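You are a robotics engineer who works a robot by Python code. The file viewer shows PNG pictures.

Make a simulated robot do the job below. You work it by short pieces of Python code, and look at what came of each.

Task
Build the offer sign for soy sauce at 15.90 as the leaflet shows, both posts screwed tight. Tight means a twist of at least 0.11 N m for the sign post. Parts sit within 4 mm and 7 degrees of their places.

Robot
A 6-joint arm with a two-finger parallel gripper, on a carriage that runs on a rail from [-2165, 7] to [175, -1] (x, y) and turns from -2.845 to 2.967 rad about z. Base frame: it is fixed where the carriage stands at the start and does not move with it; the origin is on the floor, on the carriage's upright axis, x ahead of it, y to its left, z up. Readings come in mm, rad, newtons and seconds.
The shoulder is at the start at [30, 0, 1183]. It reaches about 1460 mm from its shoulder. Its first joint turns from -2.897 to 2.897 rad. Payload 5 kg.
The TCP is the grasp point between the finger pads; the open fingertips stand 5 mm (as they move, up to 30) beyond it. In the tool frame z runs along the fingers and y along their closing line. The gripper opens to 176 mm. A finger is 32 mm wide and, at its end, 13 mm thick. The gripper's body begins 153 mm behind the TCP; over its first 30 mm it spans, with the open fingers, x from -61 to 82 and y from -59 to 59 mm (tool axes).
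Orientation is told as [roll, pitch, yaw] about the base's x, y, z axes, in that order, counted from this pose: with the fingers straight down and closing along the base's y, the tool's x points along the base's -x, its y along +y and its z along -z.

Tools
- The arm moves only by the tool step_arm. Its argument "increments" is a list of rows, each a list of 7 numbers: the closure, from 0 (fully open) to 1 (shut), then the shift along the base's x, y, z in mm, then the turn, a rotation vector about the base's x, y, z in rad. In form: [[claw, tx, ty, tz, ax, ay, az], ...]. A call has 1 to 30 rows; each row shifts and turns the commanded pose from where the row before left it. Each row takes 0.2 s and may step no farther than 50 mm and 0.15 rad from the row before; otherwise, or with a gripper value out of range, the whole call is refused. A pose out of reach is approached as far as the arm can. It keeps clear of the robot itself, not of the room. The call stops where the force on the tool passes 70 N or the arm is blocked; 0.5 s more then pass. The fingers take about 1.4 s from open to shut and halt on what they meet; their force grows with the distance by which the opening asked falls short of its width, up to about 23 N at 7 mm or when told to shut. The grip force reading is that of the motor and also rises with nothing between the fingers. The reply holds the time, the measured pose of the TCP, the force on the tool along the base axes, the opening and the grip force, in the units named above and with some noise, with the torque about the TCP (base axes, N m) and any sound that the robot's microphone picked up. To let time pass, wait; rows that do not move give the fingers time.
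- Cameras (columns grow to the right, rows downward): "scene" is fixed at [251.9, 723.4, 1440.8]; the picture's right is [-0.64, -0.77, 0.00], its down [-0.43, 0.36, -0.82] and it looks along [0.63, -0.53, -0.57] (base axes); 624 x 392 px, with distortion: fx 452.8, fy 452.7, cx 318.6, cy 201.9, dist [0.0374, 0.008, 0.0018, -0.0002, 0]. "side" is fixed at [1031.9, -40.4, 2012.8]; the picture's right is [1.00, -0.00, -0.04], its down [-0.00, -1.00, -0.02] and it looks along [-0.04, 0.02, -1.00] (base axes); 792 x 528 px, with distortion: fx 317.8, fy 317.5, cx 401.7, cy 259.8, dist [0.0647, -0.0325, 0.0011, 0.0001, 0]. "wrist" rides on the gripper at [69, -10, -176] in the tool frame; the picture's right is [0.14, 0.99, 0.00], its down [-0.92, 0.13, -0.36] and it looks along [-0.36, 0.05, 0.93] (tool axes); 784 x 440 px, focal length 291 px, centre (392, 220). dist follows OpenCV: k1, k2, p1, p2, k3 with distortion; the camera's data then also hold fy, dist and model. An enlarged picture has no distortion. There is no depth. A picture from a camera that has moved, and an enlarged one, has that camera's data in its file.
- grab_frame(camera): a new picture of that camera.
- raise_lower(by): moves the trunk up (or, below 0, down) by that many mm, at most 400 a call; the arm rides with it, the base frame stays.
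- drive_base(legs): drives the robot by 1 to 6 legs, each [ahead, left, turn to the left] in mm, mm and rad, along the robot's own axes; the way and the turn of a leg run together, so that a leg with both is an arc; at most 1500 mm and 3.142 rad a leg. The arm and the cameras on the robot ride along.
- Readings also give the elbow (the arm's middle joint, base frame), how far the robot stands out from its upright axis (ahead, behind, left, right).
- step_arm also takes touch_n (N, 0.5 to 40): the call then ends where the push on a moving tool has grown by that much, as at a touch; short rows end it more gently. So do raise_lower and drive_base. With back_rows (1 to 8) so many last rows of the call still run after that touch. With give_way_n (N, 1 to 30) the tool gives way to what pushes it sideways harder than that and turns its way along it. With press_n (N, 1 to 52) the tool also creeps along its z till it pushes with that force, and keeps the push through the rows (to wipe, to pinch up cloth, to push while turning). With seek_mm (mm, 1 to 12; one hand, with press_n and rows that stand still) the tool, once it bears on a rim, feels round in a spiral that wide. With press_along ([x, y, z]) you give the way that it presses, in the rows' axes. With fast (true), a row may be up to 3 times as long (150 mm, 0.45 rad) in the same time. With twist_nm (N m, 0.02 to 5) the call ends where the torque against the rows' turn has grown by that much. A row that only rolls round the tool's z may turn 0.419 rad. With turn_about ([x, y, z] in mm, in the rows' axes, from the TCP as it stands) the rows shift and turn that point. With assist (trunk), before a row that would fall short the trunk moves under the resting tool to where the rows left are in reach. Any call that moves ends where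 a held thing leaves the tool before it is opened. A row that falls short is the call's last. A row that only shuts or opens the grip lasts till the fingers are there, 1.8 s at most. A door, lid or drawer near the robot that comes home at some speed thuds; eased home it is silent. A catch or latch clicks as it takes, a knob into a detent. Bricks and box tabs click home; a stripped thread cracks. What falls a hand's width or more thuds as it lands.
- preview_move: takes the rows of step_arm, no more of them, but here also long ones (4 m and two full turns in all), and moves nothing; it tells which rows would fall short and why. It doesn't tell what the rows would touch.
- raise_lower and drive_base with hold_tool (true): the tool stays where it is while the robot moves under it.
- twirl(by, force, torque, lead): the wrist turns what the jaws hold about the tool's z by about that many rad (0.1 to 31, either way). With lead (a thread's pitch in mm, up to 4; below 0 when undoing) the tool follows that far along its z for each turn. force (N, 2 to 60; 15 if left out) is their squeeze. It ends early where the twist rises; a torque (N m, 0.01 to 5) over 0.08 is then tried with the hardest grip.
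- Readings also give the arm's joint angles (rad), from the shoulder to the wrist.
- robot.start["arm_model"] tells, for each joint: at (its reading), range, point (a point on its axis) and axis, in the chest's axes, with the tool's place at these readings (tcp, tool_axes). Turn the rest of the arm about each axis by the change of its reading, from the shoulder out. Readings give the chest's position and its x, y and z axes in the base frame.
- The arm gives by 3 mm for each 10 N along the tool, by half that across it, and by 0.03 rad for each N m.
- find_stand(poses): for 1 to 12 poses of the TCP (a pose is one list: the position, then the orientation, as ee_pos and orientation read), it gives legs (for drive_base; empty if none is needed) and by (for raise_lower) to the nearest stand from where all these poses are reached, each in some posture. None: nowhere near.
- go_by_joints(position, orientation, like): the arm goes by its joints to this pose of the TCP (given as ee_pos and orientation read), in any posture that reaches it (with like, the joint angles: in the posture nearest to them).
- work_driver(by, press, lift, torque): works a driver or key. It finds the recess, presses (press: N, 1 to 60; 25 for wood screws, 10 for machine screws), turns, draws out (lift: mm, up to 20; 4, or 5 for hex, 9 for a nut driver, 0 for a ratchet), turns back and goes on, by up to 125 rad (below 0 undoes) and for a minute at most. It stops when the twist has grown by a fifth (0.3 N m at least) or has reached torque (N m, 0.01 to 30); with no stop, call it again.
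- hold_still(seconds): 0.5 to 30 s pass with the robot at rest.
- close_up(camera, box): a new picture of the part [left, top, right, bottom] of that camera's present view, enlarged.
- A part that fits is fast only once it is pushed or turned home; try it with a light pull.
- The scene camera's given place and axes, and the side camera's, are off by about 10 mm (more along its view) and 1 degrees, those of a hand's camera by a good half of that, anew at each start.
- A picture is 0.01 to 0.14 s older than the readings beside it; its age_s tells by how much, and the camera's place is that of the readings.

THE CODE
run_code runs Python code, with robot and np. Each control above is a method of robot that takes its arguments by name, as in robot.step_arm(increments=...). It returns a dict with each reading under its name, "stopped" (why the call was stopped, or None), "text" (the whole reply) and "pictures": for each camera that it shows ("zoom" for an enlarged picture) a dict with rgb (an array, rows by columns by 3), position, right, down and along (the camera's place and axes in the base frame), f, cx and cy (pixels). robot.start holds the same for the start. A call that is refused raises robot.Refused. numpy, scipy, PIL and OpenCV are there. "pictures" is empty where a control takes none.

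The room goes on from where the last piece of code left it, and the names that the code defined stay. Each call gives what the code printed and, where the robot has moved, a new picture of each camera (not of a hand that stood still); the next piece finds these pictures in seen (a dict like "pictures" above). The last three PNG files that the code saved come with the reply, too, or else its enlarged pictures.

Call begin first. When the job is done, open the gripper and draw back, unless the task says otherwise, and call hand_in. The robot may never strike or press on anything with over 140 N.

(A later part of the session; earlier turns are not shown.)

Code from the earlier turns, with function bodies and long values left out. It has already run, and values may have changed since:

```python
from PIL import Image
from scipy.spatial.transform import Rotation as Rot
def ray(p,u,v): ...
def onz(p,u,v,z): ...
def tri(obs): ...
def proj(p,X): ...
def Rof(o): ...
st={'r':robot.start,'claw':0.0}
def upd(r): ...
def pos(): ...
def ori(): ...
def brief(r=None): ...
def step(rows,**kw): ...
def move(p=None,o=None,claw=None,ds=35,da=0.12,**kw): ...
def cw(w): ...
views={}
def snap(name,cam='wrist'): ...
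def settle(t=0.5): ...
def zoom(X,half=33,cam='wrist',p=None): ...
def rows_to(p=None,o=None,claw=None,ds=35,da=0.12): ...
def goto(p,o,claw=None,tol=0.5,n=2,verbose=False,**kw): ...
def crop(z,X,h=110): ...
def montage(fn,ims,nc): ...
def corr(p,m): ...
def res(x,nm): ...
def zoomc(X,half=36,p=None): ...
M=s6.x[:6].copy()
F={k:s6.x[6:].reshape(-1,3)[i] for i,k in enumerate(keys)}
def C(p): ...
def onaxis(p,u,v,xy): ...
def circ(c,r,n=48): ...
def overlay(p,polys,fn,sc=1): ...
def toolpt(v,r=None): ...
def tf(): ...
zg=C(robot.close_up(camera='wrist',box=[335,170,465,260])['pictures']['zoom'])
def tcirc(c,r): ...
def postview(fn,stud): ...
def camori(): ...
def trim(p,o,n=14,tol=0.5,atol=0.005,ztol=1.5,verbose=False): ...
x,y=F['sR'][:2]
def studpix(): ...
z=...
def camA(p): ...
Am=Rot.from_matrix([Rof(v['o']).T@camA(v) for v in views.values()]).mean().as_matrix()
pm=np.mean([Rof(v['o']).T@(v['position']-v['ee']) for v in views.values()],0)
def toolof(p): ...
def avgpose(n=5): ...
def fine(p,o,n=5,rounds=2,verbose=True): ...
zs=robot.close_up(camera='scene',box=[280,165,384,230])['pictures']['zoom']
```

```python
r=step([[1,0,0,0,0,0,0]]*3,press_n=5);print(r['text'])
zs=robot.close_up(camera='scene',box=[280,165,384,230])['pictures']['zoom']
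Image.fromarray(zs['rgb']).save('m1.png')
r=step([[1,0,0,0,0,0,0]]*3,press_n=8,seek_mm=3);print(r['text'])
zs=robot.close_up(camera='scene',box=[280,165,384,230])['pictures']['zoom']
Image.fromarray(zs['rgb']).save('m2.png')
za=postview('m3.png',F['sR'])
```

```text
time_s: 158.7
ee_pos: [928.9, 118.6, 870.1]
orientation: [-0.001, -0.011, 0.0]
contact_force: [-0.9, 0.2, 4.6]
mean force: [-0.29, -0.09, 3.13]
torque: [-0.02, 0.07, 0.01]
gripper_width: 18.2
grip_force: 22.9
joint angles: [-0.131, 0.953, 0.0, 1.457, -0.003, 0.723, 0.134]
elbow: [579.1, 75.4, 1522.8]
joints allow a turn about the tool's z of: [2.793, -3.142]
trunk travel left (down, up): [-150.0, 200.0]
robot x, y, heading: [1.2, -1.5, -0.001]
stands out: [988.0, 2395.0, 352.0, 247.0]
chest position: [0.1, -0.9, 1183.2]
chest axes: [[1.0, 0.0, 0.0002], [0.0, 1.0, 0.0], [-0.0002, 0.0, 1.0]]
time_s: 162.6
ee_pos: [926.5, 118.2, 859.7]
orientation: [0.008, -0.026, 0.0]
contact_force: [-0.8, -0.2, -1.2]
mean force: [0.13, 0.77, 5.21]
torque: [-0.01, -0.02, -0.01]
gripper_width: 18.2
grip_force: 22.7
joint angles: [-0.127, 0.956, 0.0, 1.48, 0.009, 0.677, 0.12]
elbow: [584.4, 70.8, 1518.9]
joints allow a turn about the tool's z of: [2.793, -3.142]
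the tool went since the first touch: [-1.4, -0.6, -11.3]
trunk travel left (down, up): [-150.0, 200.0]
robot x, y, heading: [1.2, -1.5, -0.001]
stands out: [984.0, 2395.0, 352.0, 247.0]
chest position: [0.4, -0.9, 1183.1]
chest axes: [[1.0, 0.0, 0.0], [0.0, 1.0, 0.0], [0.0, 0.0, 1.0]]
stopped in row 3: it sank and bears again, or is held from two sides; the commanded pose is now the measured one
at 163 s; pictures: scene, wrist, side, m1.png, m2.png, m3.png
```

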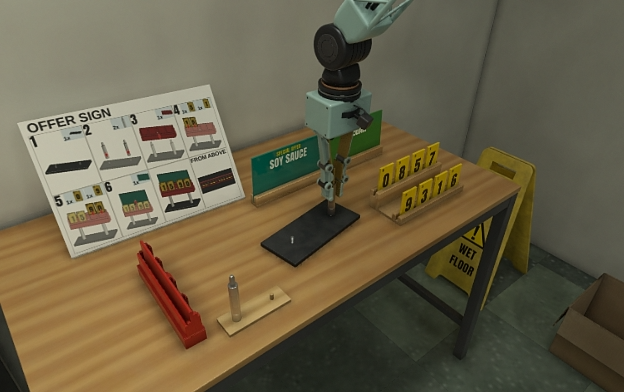

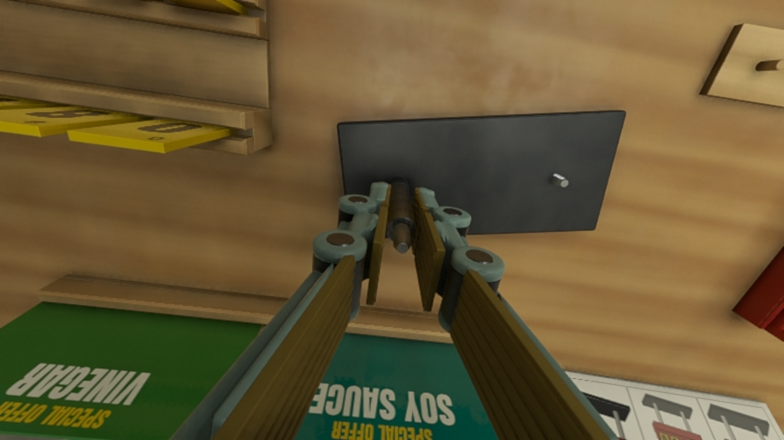

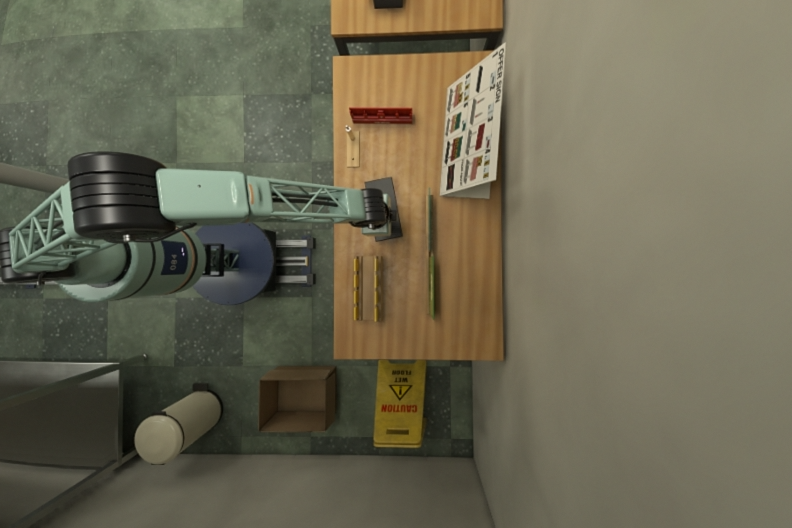

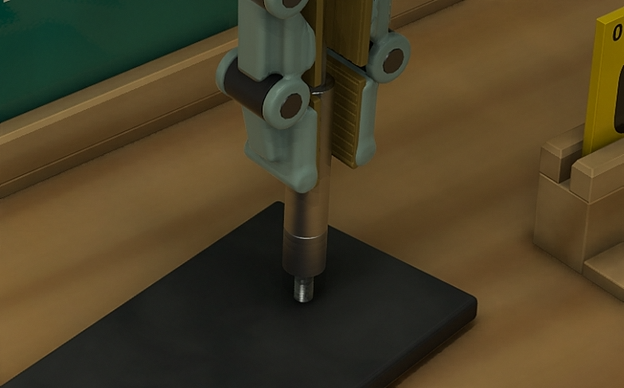

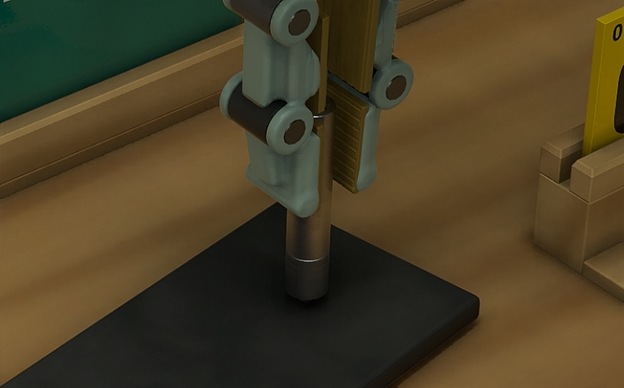

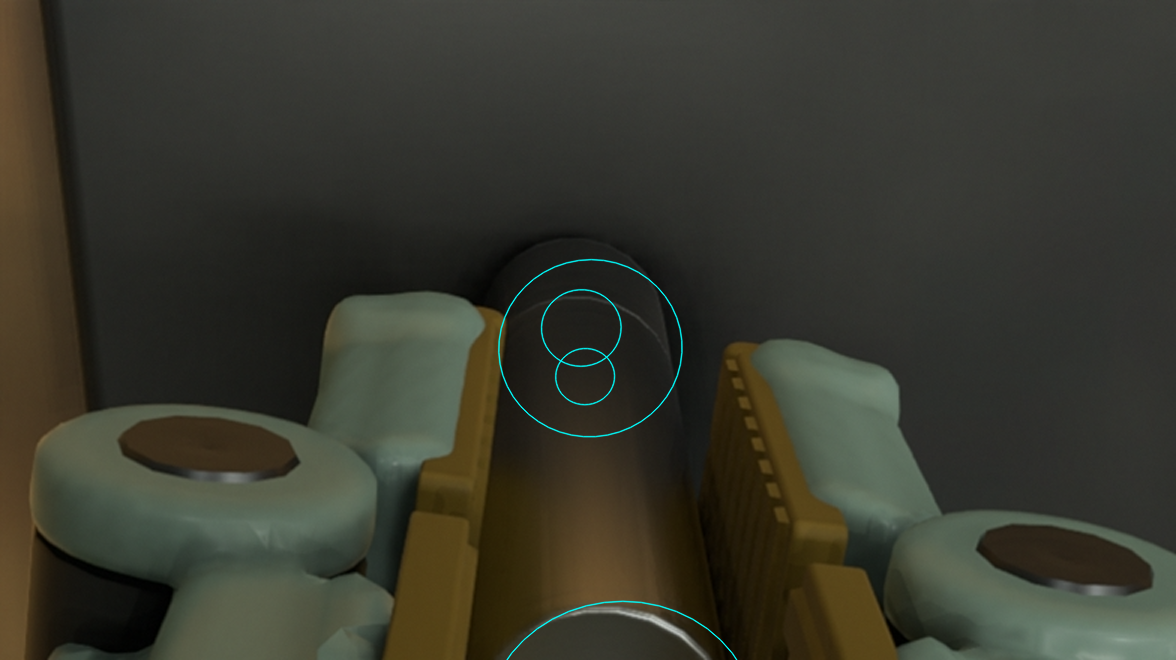

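```python
step([[cw(34),0,0,0,0,0,0]]);settle();brief()
fine([928,118,856],[0,0,0]);brief()
def postlook(fn=None):
    zr=robot.close_up(camera='wrist',box=[335,185,465,258])['pictures']['zoom'];z=C(zr)
    R,t=toolof(zr)
    if fn: Image.fromarray(z['rgb']).resize((1568,880),Image.BICUBIC).save(fn)
    return z,R,t
zA=postlook('m1.png')
move(None,[0,0,1.57]);settle();brief()
zB=postlook('m2.png')
zs=robot.close_up(camera='scene',box=[280,165,384,230])['pictures']['zoom']
Image.fromarray(zs['rgb']).save('m3.png')
```

```text
t 163.8 pos [926.5, 118.2, 859.7] ori [0.009, -0.026, 0.0] F [0.4, 0.2, -0.3] T [-0.01, -0.01, 0.03] w 33.5 gf 0.0 stop None
  fine err [ 1.02 -0.04 -2.94] [-9.54 26.08  0.11]
  fine err [ 0.33 -0.29  0.09] [-1.91  2.41 -1.25]
t 175.6 pos [927.9, 118.2, 856.6] ori [0.002, -0.002, 0.002] F [-0.1, 0.1, 0.9] T [0.0, 0.01, -0.02] w 34.1 gf 0.0 stop None
t 179.3 pos [930.0, 115.6, 855.8] ori [-0.001, 0.004, 1.565] F [-0.7, 0.8, -0.2] T [-0.01, 0.01, -0.02] w 34.1 gf 0.1 stop None
at 179 s; pictures: scene, wrist, side, m1.png, m2.png, m3.png
```

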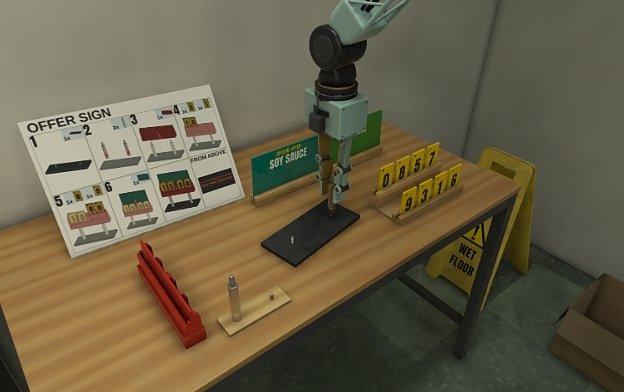

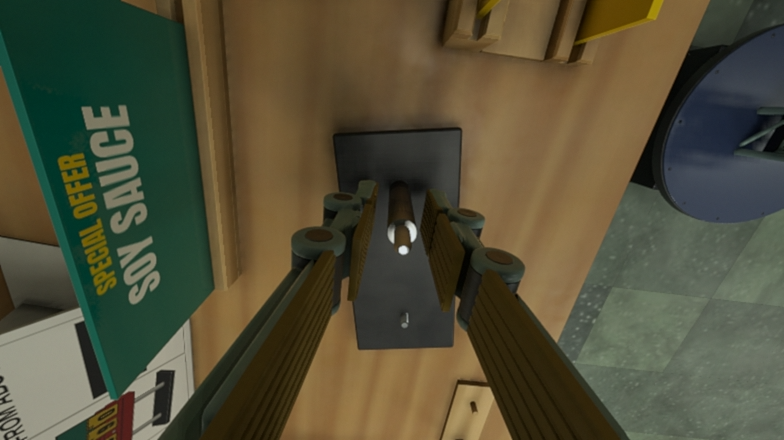

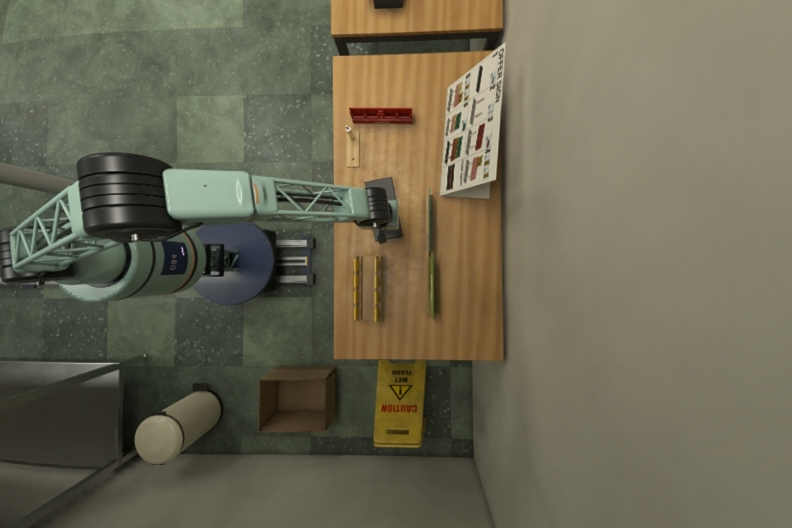

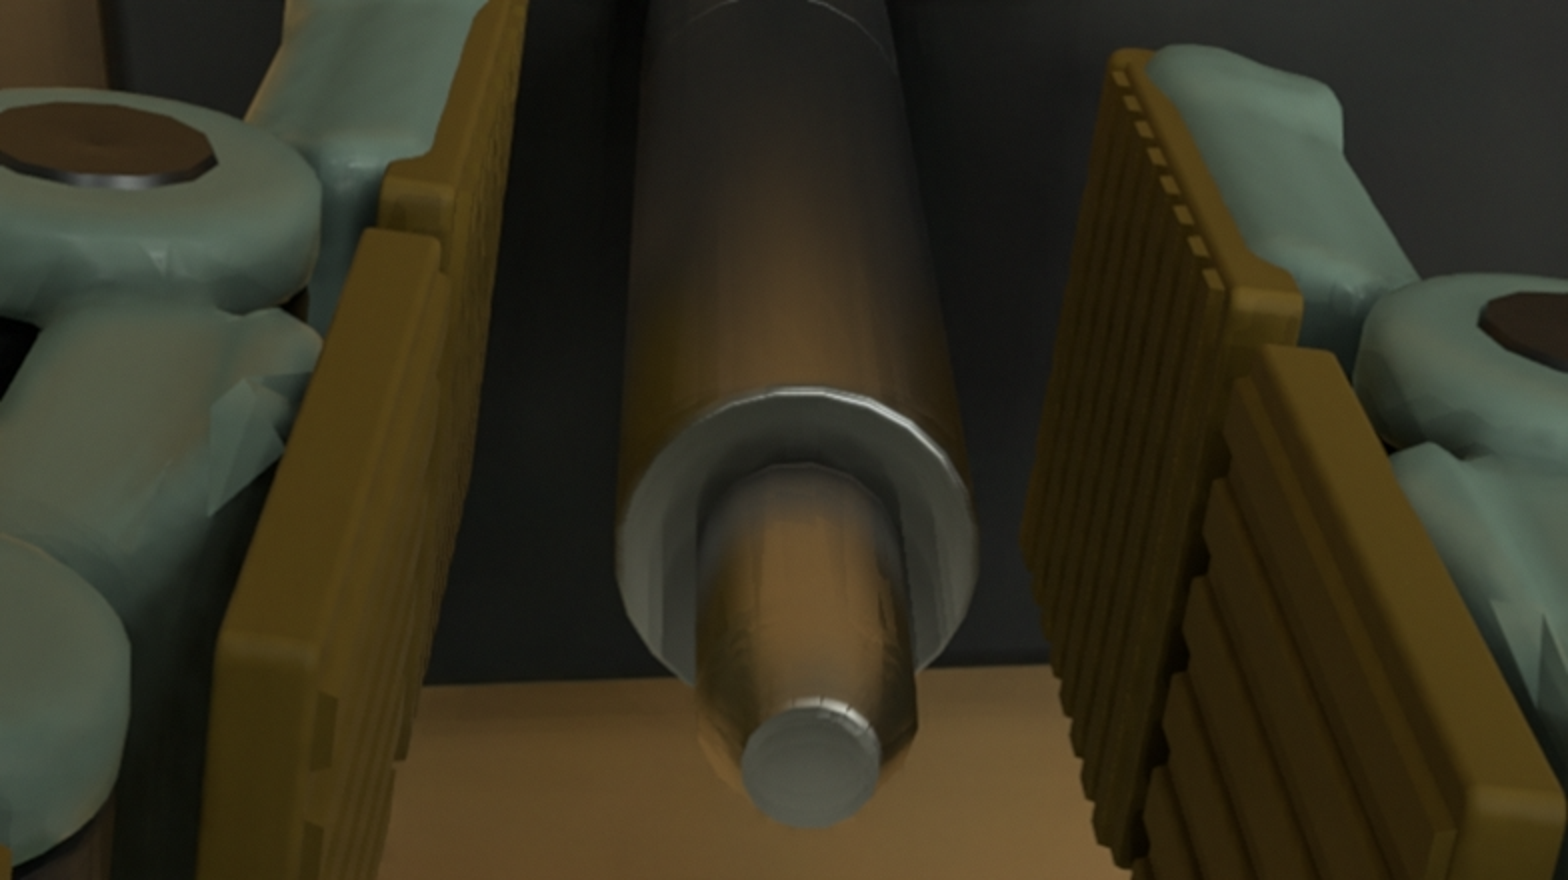

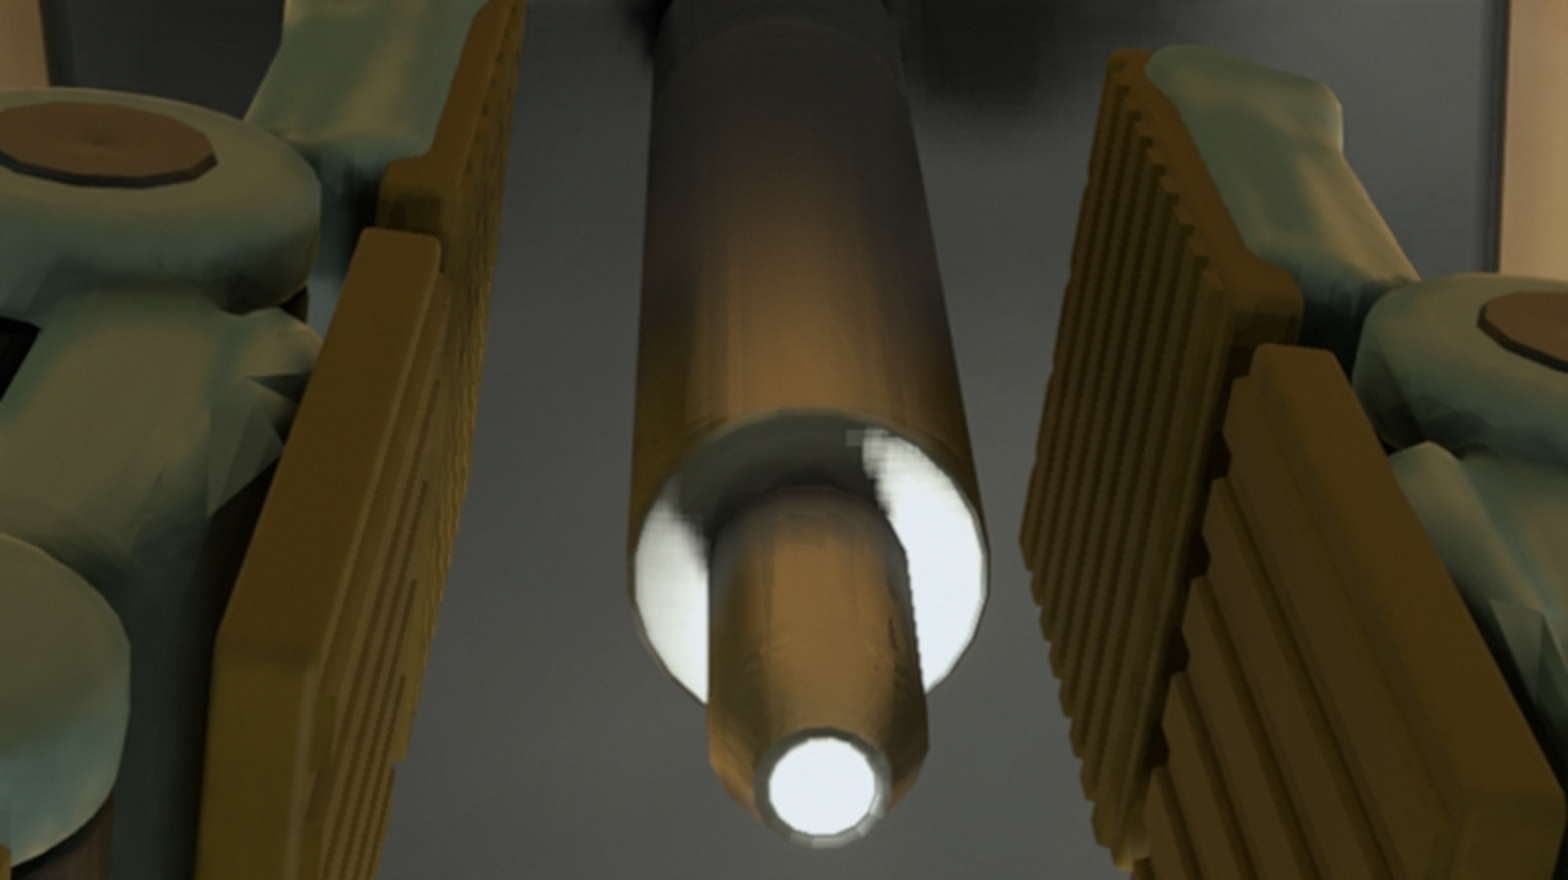

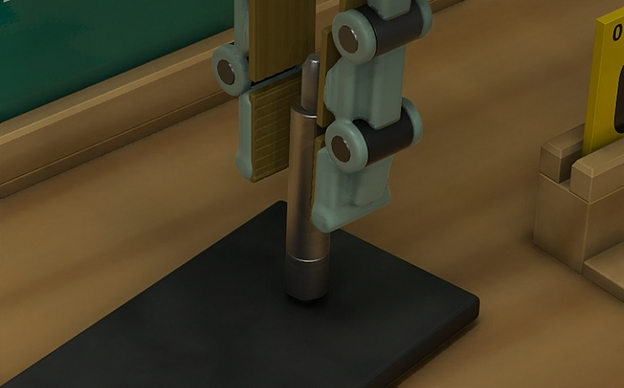

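```python
def intool(zz,u,v,ztool):
    z,R,t=zz;o,d=ray(z,u,v);o=R.T@(o-t);d=R.T@d;return o+d*(ztool-o[2])/d[2]
def uncorr(z):
    A=camA(z)@Rot.from_rotvec(M[3:6]).as_matrix().T;q=dict(z);q['right'],q['down'],q['along']=A.T;q['position']=z['position']-A@M[:3];return q
def ZZ(z): return (z,*toolof(uncorr(z)))
print('gripped tip',intool(ZZ(zg),400,366,-32),'shoulder',intool(ZZ(zg),395,284,-10))
print(tri([(zA[0],809.5/2,767/2),(zB[0],822/2,787/2)]),tri([(zA[0],797/2,549/2),(zB[0],809/2,571/2)]))
for zt in (-28,-30,-32):
  print(zt,intool(zA,809.5/2,767/2,zt),intool(zB,822/2,787/2,zt))
print(zA[2],zB[2])
```

```text
gripped tip [  0.64  -0.92 -32.  ] shoulder [  0.68  -0.95 -10.  ]
(array([928.43, 117.52, 890.86]), array([0.7, 0.7])) (array([928.36, 117.57, 867.99]), array([0.69, 0.69]))
-28 [ -3.63   0.08 -28.  ] [ -4.55   0.78 -28.  ]
-30 [ -2.59  -0.13 -30.  ] [ -3.5    0.56 -30.  ]
-32 [ -1.55  -0.34 -32.  ] [ -2.45   0.34 -32.  ]
[927.68 117.59 856.58] [928.87 116.87 856.49]
at 179 s; pictures: none, as the robot has not moved
```

```python
fine([927.9,117.9,856],[0,0,1.57],rounds=1)
r=upd(robot.twirl(by=12,force=15,torque=0.17,lead=1.25));print(r['text'])
settle();st['claw']=cw(st['r']['gripper_width'])
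zA=postlook('m1.png')
zs=robot.close_up(camera='scene',box=[280,165,384,230])['pictures']['zoom']
Image.fromarray(zs['rgb']).save('m3.png')
```

```text
fine err [-0.5   0.92  0.16] [3.32 1.47 6.01]
time_s: 221.1
ee_pos: [928.5, 118.4, 851.2]
orientation: [-0.002, -0.006, -1.004]
contact_force: [-0.1, -0.1, 0.3]
mean force: [-0.13, -0.27, 0.17]
torque: [0.02, 0.02, 0.04]
gripper_width: 27.7
grip_force: 0.1
joint angles: [-0.133, 0.976, 0.0, 1.449, -0.01, 0.719, 1.147]
elbow: [585.6, 73.5, 1511.9]
trunk travel left (down, up): [-150.0, 200.0]
robot x, y, heading: [1.2, -1.5, -0.001]
stands out: [1000.0, 2395.0, 352.0, 247.0]
chest position: [0.3, -0.9, 1183.2]
chest axes: [[1.0, 0.0, 0.0], [0.0, 1.0, 0.0], [0.0, 0.0, 1.0]]
fingers rolled: 12.008
strokes: 5
at 222 s; pictures: scene, wrist, side, m1.png, m3.png
```

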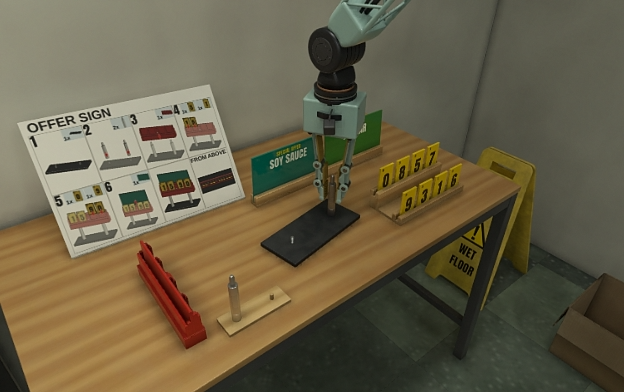

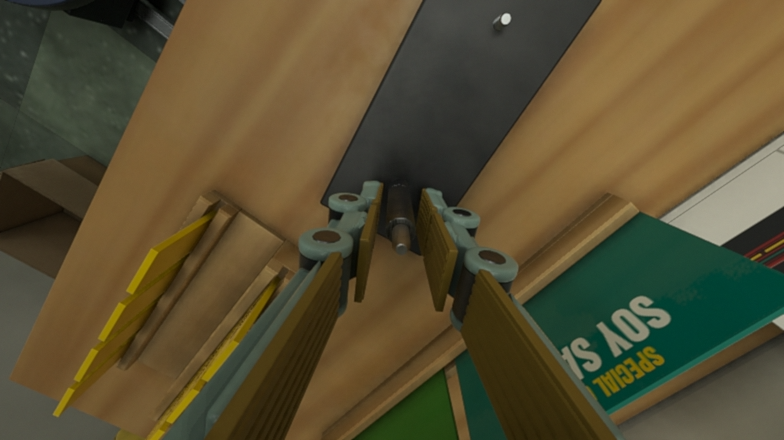

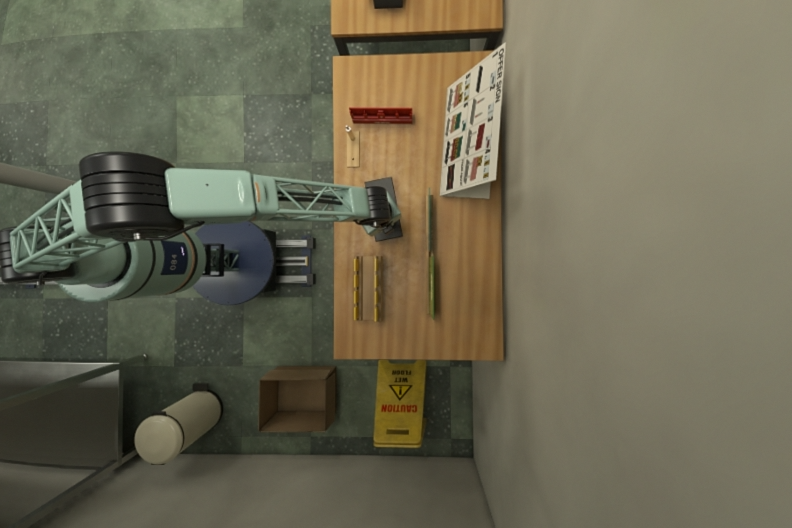

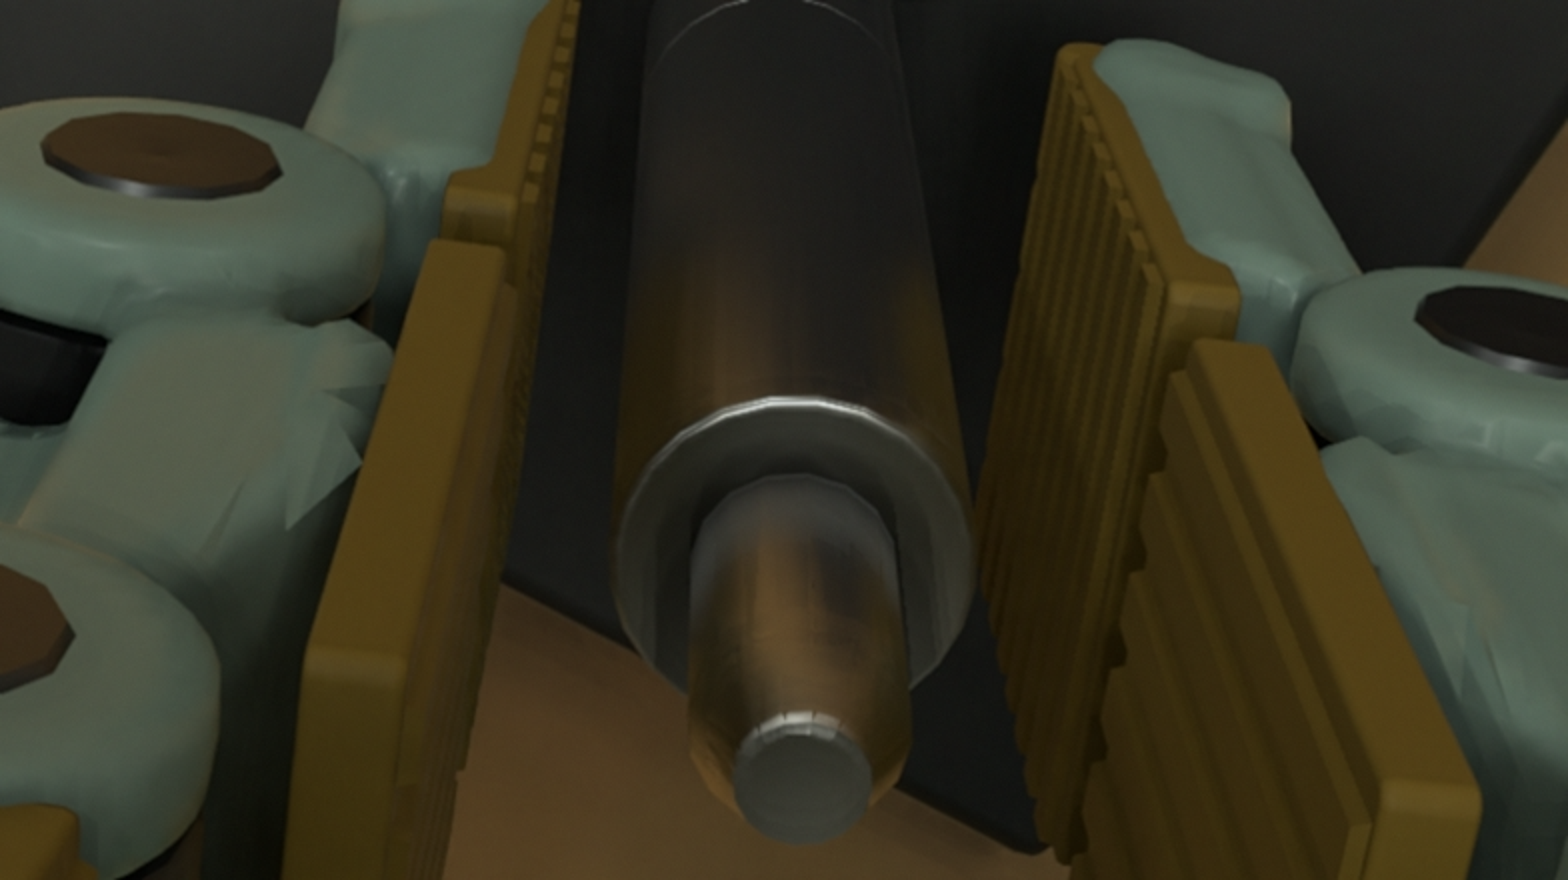

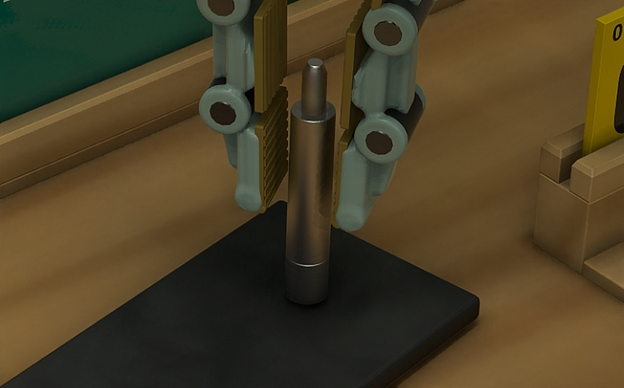

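```python
r=upd(robot.twirl(by=22,force=15,torque=0.17,lead=1.25));print(r['text'])
settle();st['claw']=cw(st['r']['gripper_width'])
zA=postlook('m1.png')
zs=robot.close_up(camera='scene',box=[280,165,384,230])['pictures']['zoom']
Image.fromarray(zs['rgb']).save('m3.png')
```

```text
time_s: 272.7
ee_pos: [929.0, 117.6, 848.0]
orientation: [-0.012, -0.023, -0.954]
contact_force: [0.0, -0.1, 0.6]
mean force: [0.05, -0.21, 0.02]
torque: [0.01, 0.01, 0.0]
gripper_width: 27.7
grip_force: 0.1
joint angles: [-0.14, 0.979, 0.0, 1.449, -0.038, 0.714, 1.122]
elbow: [587.8, 78.8, 1506.9]
trunk travel left (down, up): [-150.0, 200.0]
robot x, y, heading: [1.2, -1.5, -0.001]
stands out: [1000.0, 2395.0, 352.0, 247.0]
chest position: [0.3, -0.9, 1183.2]
chest axes: [[1.0, 0.0, 0.0], [0.0, 1.0, 0.0], [0.0, 0.0, 1.0]]
fingers rolled: 13.334
strokes: 6
stopped: the twist at the wrist rose to the torque asked for
at 273 s; pictures: scene, wrist, side, m1.png, m3.png
```

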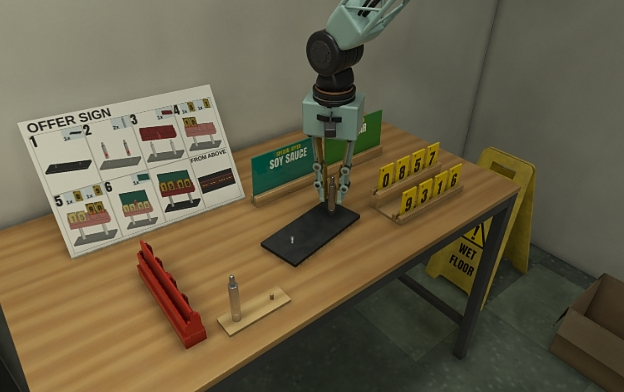

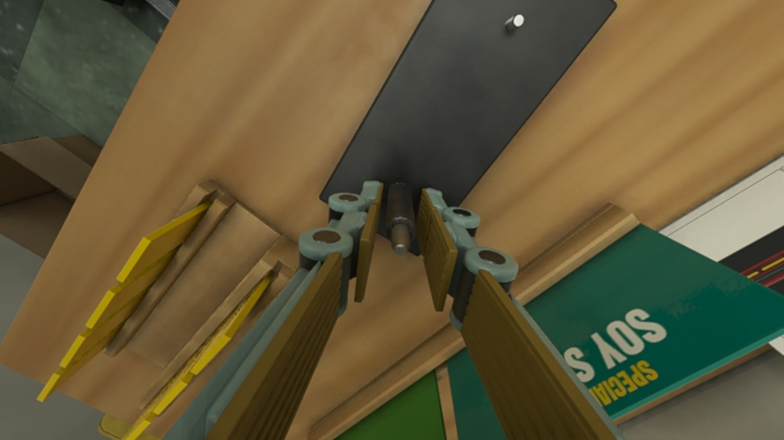

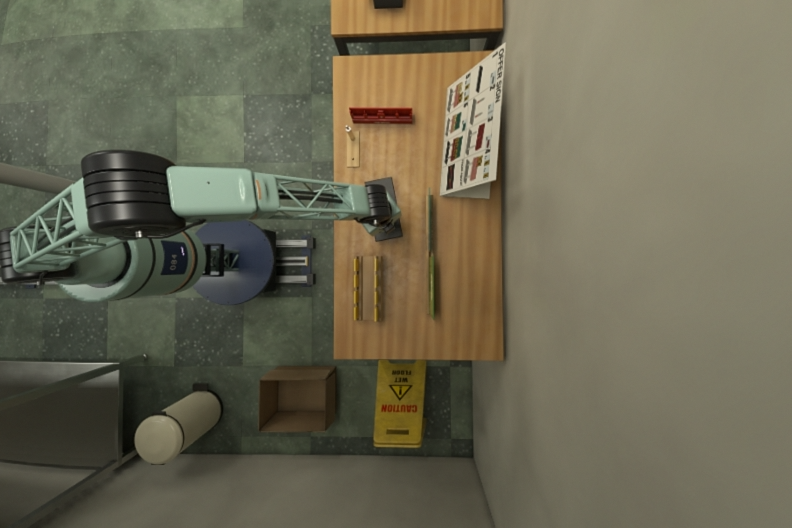

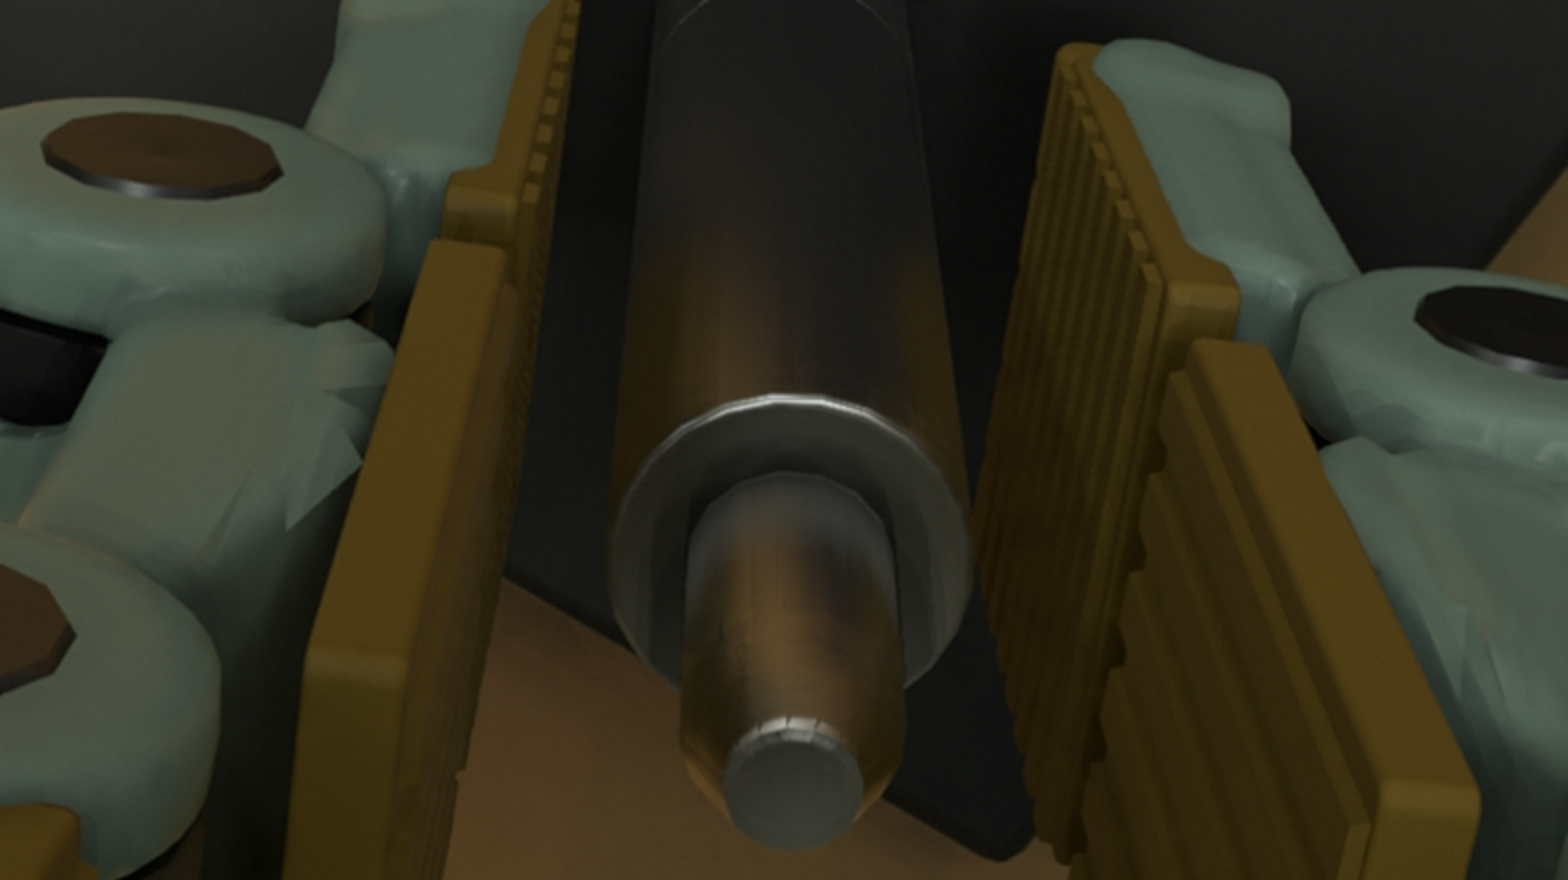

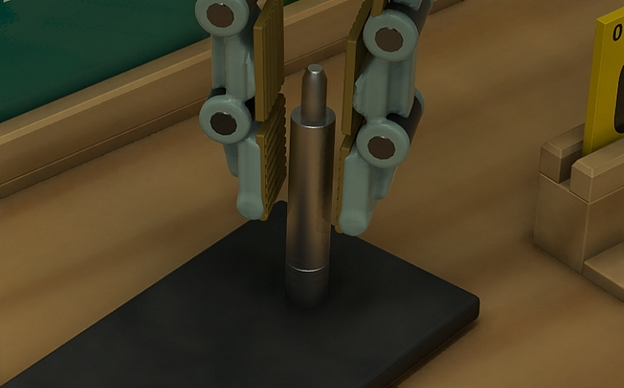

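```python
def meanFT(n=8):
    Fs=[];Ts=[]
    for i in range(n):
        r=settle();Fs.append(r['contact_force']);Ts.append(r['torque'])
    return np.mean(Fs,0),np.mean(Ts,0)
def checktight(xy,z,lim=0.14):
    yw=ori()[2]
    fine([*xy,z],[0,0,yw],rounds=2)
    f0,t0=meanFT(8);print('zero',f0,t0*1000)
    step([[cw(14.2),0,0,0,0,0,0]]);f,t=meanFT(6);print('grip',st['r']['grip_force'],f,t*1000)
    for i in range(10):
        step([[st['claw'],0,0,0,0,0,-0.012]]);f,t=meanFT(6);print(i,ori()[2],f,t*1000)
        if t[2]>lim: break
    step([[cw(36),0,0,0,0,0,0]]);settle();brief()
checktight([928.3,117.8],850)
```

```text
fine err [-0.31 -0.11  1.34] [24.92  4.22  0.38]
  fine err [-0.32 -0.15 -0.22] [-0.08  1.63  0.09]
zero [ 0.01 -0.26 -0.07] [-2.5   1.25  3.75]
grip 8.6 [-2.47 -2.83 -0.33] [-35.    28.33 -36.67]
0 -0.962 [-0.8  -0.52 -0.45] [-0.   15.   68.33]
1 -0.969 [-0.95  0.03 -0.32] [ 0.   10.   41.67]
2 -0.985 [-0.5   0.1  -0.43] [-13.33  -6.67  45.  ]
3 -0.994 [-0.55 -0.45 -0.65] [-6.67 10.   35.  ]
4 -1.01 [ 1.27  2.6  -0.33] [ 43.33 -31.67  31.67]
5 -1.023 [-0.32 -0.32 -0.48] [ 0.    1.67 28.33]
6 -1.032 [ 1.38  2.32 -0.07] [ 73.33 -41.67  51.67]
7 -1.047 [ 0.4   0.25 -0.58] [ 6.67 25.   10.  ]
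8 -1.056 [-0.78 -0.43 -0.38] [-1.67 10.   11.67]
9 -1.069 [ 1.3   2.75 -0.83] [ 76.67 -20.    38.33]
t 330.0 pos [929.1, 117.9, 850.1] ori [-0.001, 0.005, -1.069] F [-0.2, -0.7, 0.0] T [-0.04, 0.01, -0.02] w 36.5 gf 0.1 stop None
at 330 s; pictures: scene, wrist, side
```

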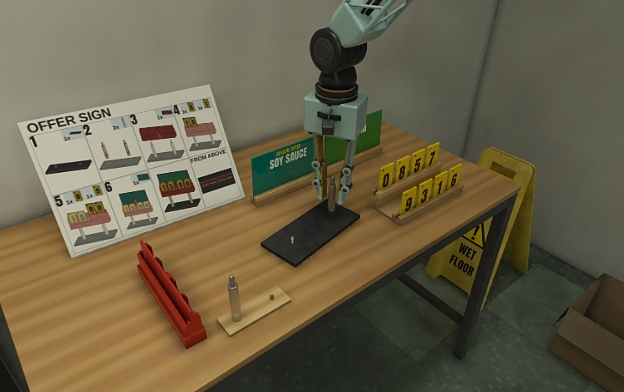

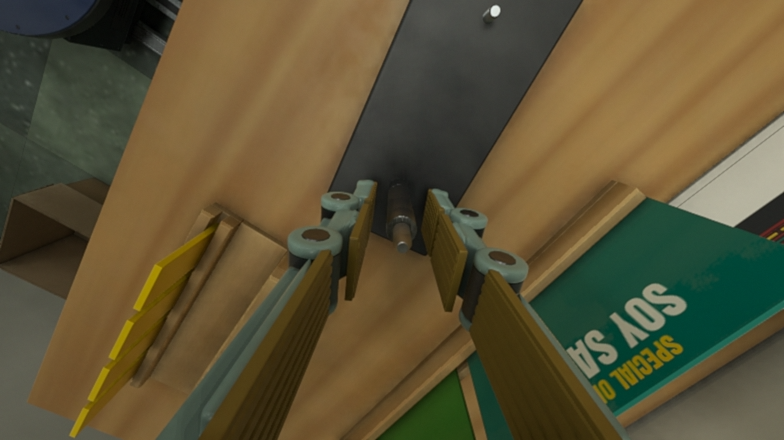

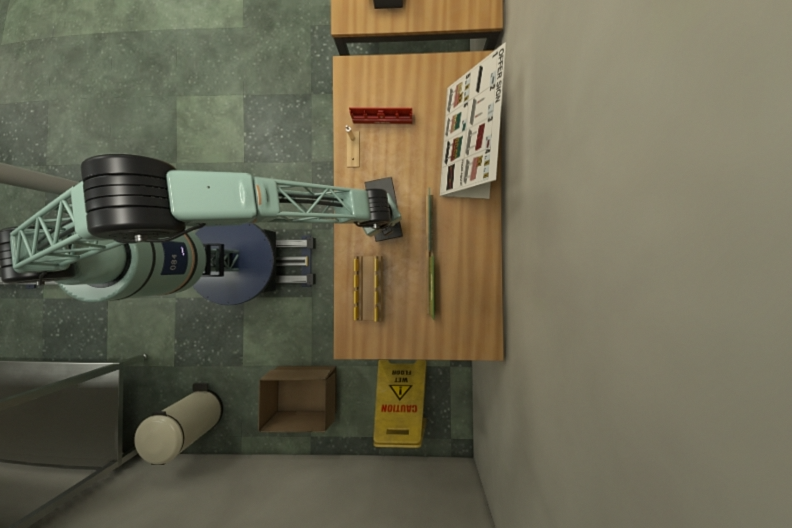

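```python
def checktight(lim=0.15):
    step([[1,0,0,0,0,0,0]]);f,t=meanFT(4);print('grip',st['r']['grip_force'],f,t*1000,ori())
    r=step([[1,0,0,0,0,0,-0.02]]*15,twist_nm=lim);print(ori()*1000);brief()
    for i in range(4): settle();print(st['r']['torque'],st['r']['contact_force'])
    step([[cw(36),0,0,0,0,0,0]]);settle();brief()
checktight()
zs=robot.close_up(camera='scene',box=[255,180,375,275])['pictures']['zoom']
```

```text
grip 22.3 [ 0.05  0.13 -0.38] [-17.5  -2.5   0. ] [-0.    0.01 -1.07]
[    1.     6. -1083.]
t 333.7 pos [929.2, 118.0, 850.1] ori [0.001, 0.006, -1.083] F [-0.2, -0.2, 0.2] T [-0.02, -0.07, -0.08] w 18.1 gf 22.5 stop stopped in row 3: the torque grew by the amount asked; the commanded pose is now the measured one
[0.0, 0.02, -0.07] [0.0, 0.2, -0.4]
[0.02, -0.01, -0.1] [-0.9, 0.4, 0.2]
[0.02, -0.02, -0.1] [-0.1, 0.1, 0.2]
[0.0, -0.01, -0.09] [0.1, 0.5, -1.1]
t 337.1 pos [929.2, 118.0, 850.0] ori [0.001, 0.007, -1.083] F [-0.2, 0.9, 0.1] T [0.02, 0.0, -0.01] w 35.8 gf 0.1 stop None
at 337 s; pictures: scene, wrist, side, 588_zoom.png
```

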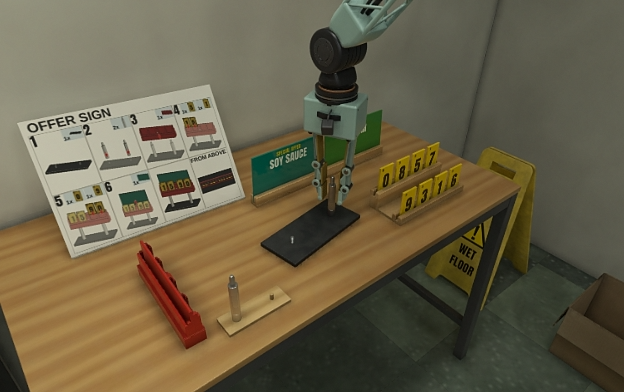

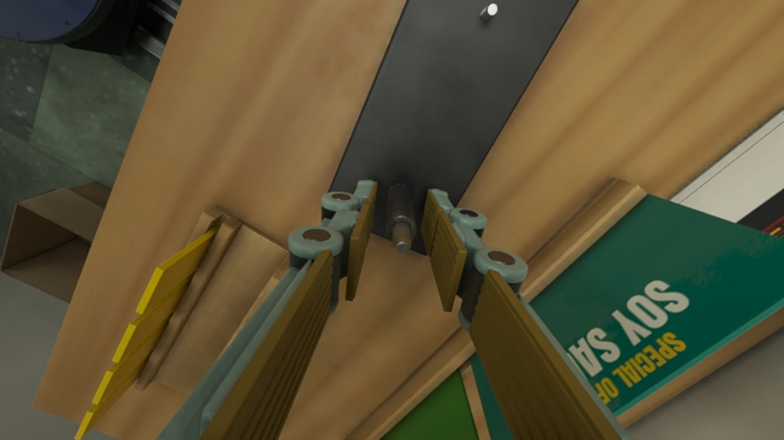

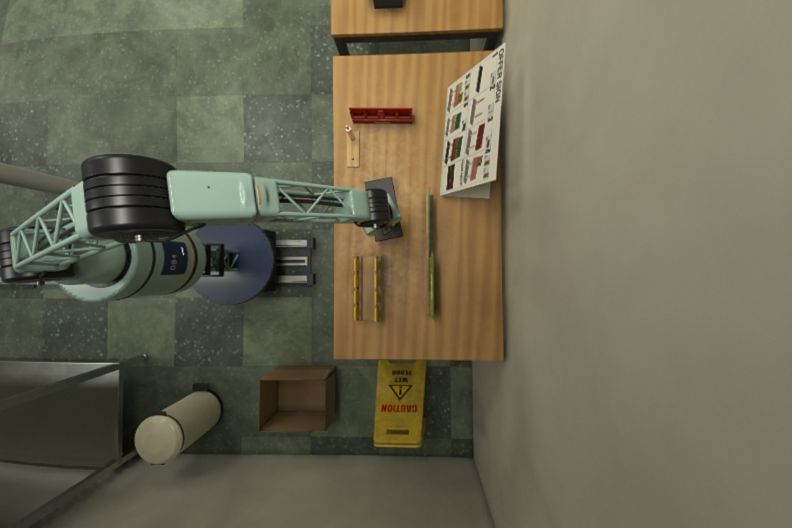

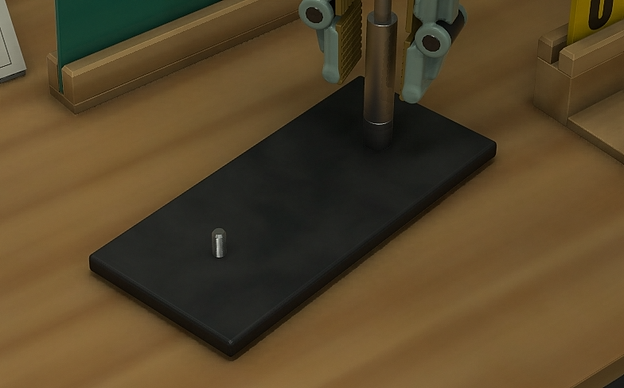

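```python
move(None,[0,0,0.3]);settle()
fine([928.5,117.9,850],[0,0,0.3],rounds=1)
r=upd(robot.twirl(by=1.0,force=23,torque=0.18,lead=1.25));print(r['text'])
settle();st['claw']=cw(st['r']['gripper_width'])
step([[cw(44),0,0,0,0,0,0]])
p=pos();move([p[0],p[1],945],None,ds=20);settle();brief()
goto([F['pA'][0],F['pA'][1],950],[0,0,0],n=0);brief()
```

```text
fine err [-0.68  1.4  -0.59] [-1.39  1.51 -3.73]
time_s: 352.9
ee_pos: [928.7, 117.6, 847.9]
orientation: [-0.005, -0.002, -0.707]
contact_force: [-0.5, 0.6, 0.3]
mean force: [-0.05, -0.15, -0.05]
torque: [0.01, -0.01, -0.02]
gripper_width: 26.5
grip_force: 0.2
joint angles: [-0.131, 0.979, 0.0, 1.447, -0.007, 0.716, 0.841]
elbow: [590.9, 72.9, 1509.0]
trunk travel left (down, up): [-150.0, 200.0]
robot x, y, heading: [1.2, -1.5, -0.001]
stands out: [998.0, 2395.0, 352.0, 247.0]
chest position: [0.3, -0.9, 1183.2]
chest axes: [[1.0, 0.0, 0.0], [0.0, 1.0, 0.0], [0.0, 0.0, 1.0]]
fingers rolled: 0.995
strokes: 1
t 356.2 pos [929.1, 118.4, 946.1] ori [-0.005, -0.002, -0.707] F [0.2, 0.4, -0.2] T [0.05, 0.0, 0.0] w 43.9 gf 0.1 stop None
t 359.3 pos [796.2, 468.6, 951.1] ori [0.007, 0.003, 0.007] F [-0.2, -0.4, 0.1] T [-0.01, -0.03, -0.02] w 43.9 gf 0.0 stop None
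at 359 s; pictures: scene, wrist, side
```

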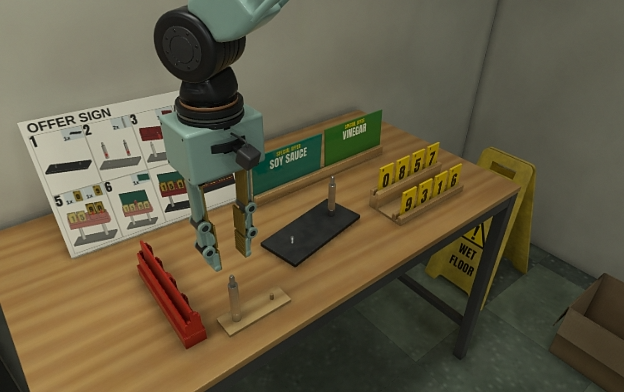

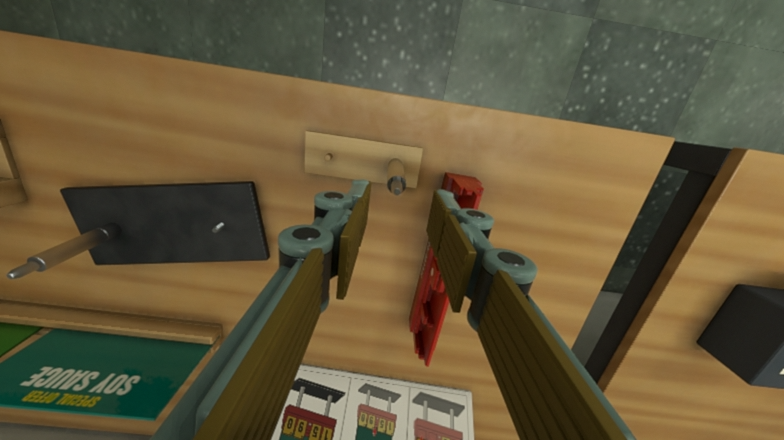

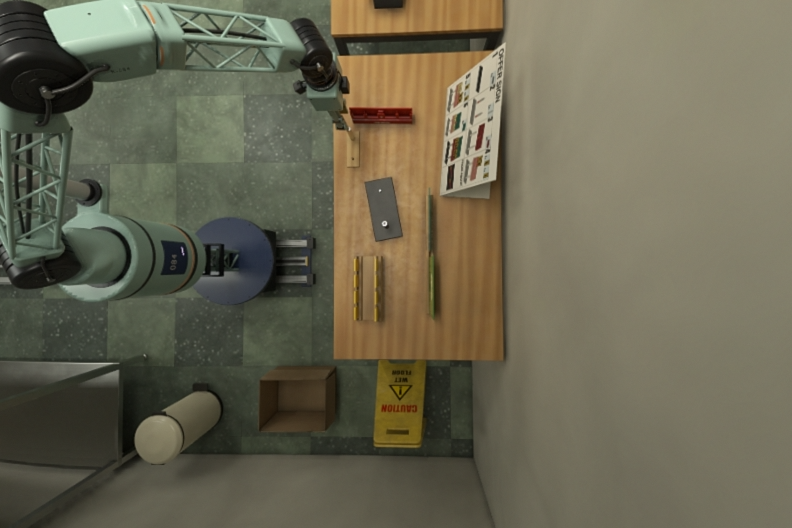

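```python
known=set(robot.start.keys())|{'mean force',"joints allow a turn about the tool's z of",'fingers rolled','strokes'}
def upd(r):
    st['r']=r
    for k in r:
        if k not in known: print('  >>',k,r[k])
    return r
goto([928.5,117.9,950],[0,0,0],n=1)
move([928.5,117.9,851],[0,0,0],ds=10,touch_n=6);brief()
fine([928.5,117.9,850],[0,0,0],rounds=2)
zA=postlook('m1.png')
step([[1,0,0,0,0,0,0]]);f,t=meanFT(4);print('grip',st['r']['grip_force'],f,t*1000,ori())
for i in range(8):
    r=step([[1,0,0,0,0,0,-0.01]]);a=r['torque'][2];f,t=meanFT(3);print(i,ori()[2],a,f,t*1000)
    if t[2]>0.16: break
step([[cw(36),0,0,0,0,0,0]]);settle();brief()
zA=postlook('m2.png')
```

```text
t 367.8 pos [931.7, 116.4, 851.3] ori [0.008, 0.001, 0.0] F [0.5, 1.0, -0.3] T [0.0, 0.02, 0.02] w 43.9 gf 0.0 stop None
  fine err [-2.88  0.76 -0.46] [-7.63 -0.23  0.04]
  fine err [0.92 0.05 0.05] [ 3.43  1.48 -0.51]
grip 23.1 [-0.25 -3.47  0.1 ] [-40.   -2.5 -10. ] [0. 0. 0.]
0 -0.011 0.05 [-0.53 -0.4   0.07] [-10.    -6.67  90.  ]
1 -0.019 0.16 [-0.17 -0.07 -0.1 ] [  0.     0.   116.67]
2 -0.028 0.07 [-0.63 -0.43 -0.5 ] [-3.33  6.67 83.33]
3 -0.039 0.09 [-0.5   0.13 -0.03] [ 16.67 -13.33  50.  ]
4 -0.049 0.09 [-0.03 -0.2   0.2 ] [ 0.   13.33 70.  ]
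5 -0.06 0.12 [-0.23 -0.23  0.13] [13.33 13.33 73.33]
6 -0.07 0.15 [-0.23 -0.3   0.27] [30.    6.67 93.33]
7 -0.076 0.08 [-0.2  -0.2   0.13] [  3.33  13.33 106.67]
t 398.4 pos [928.0, 116.0, 850.3] ori [0.001, 0.001, -0.086] F [0.3, 0.1, 0.6] T [0.0, 0.0, 0.02] w 35.5 gf 0.1 stop None
at 398 s; pictures: scene, wrist, side, m1.png, m2.png
```

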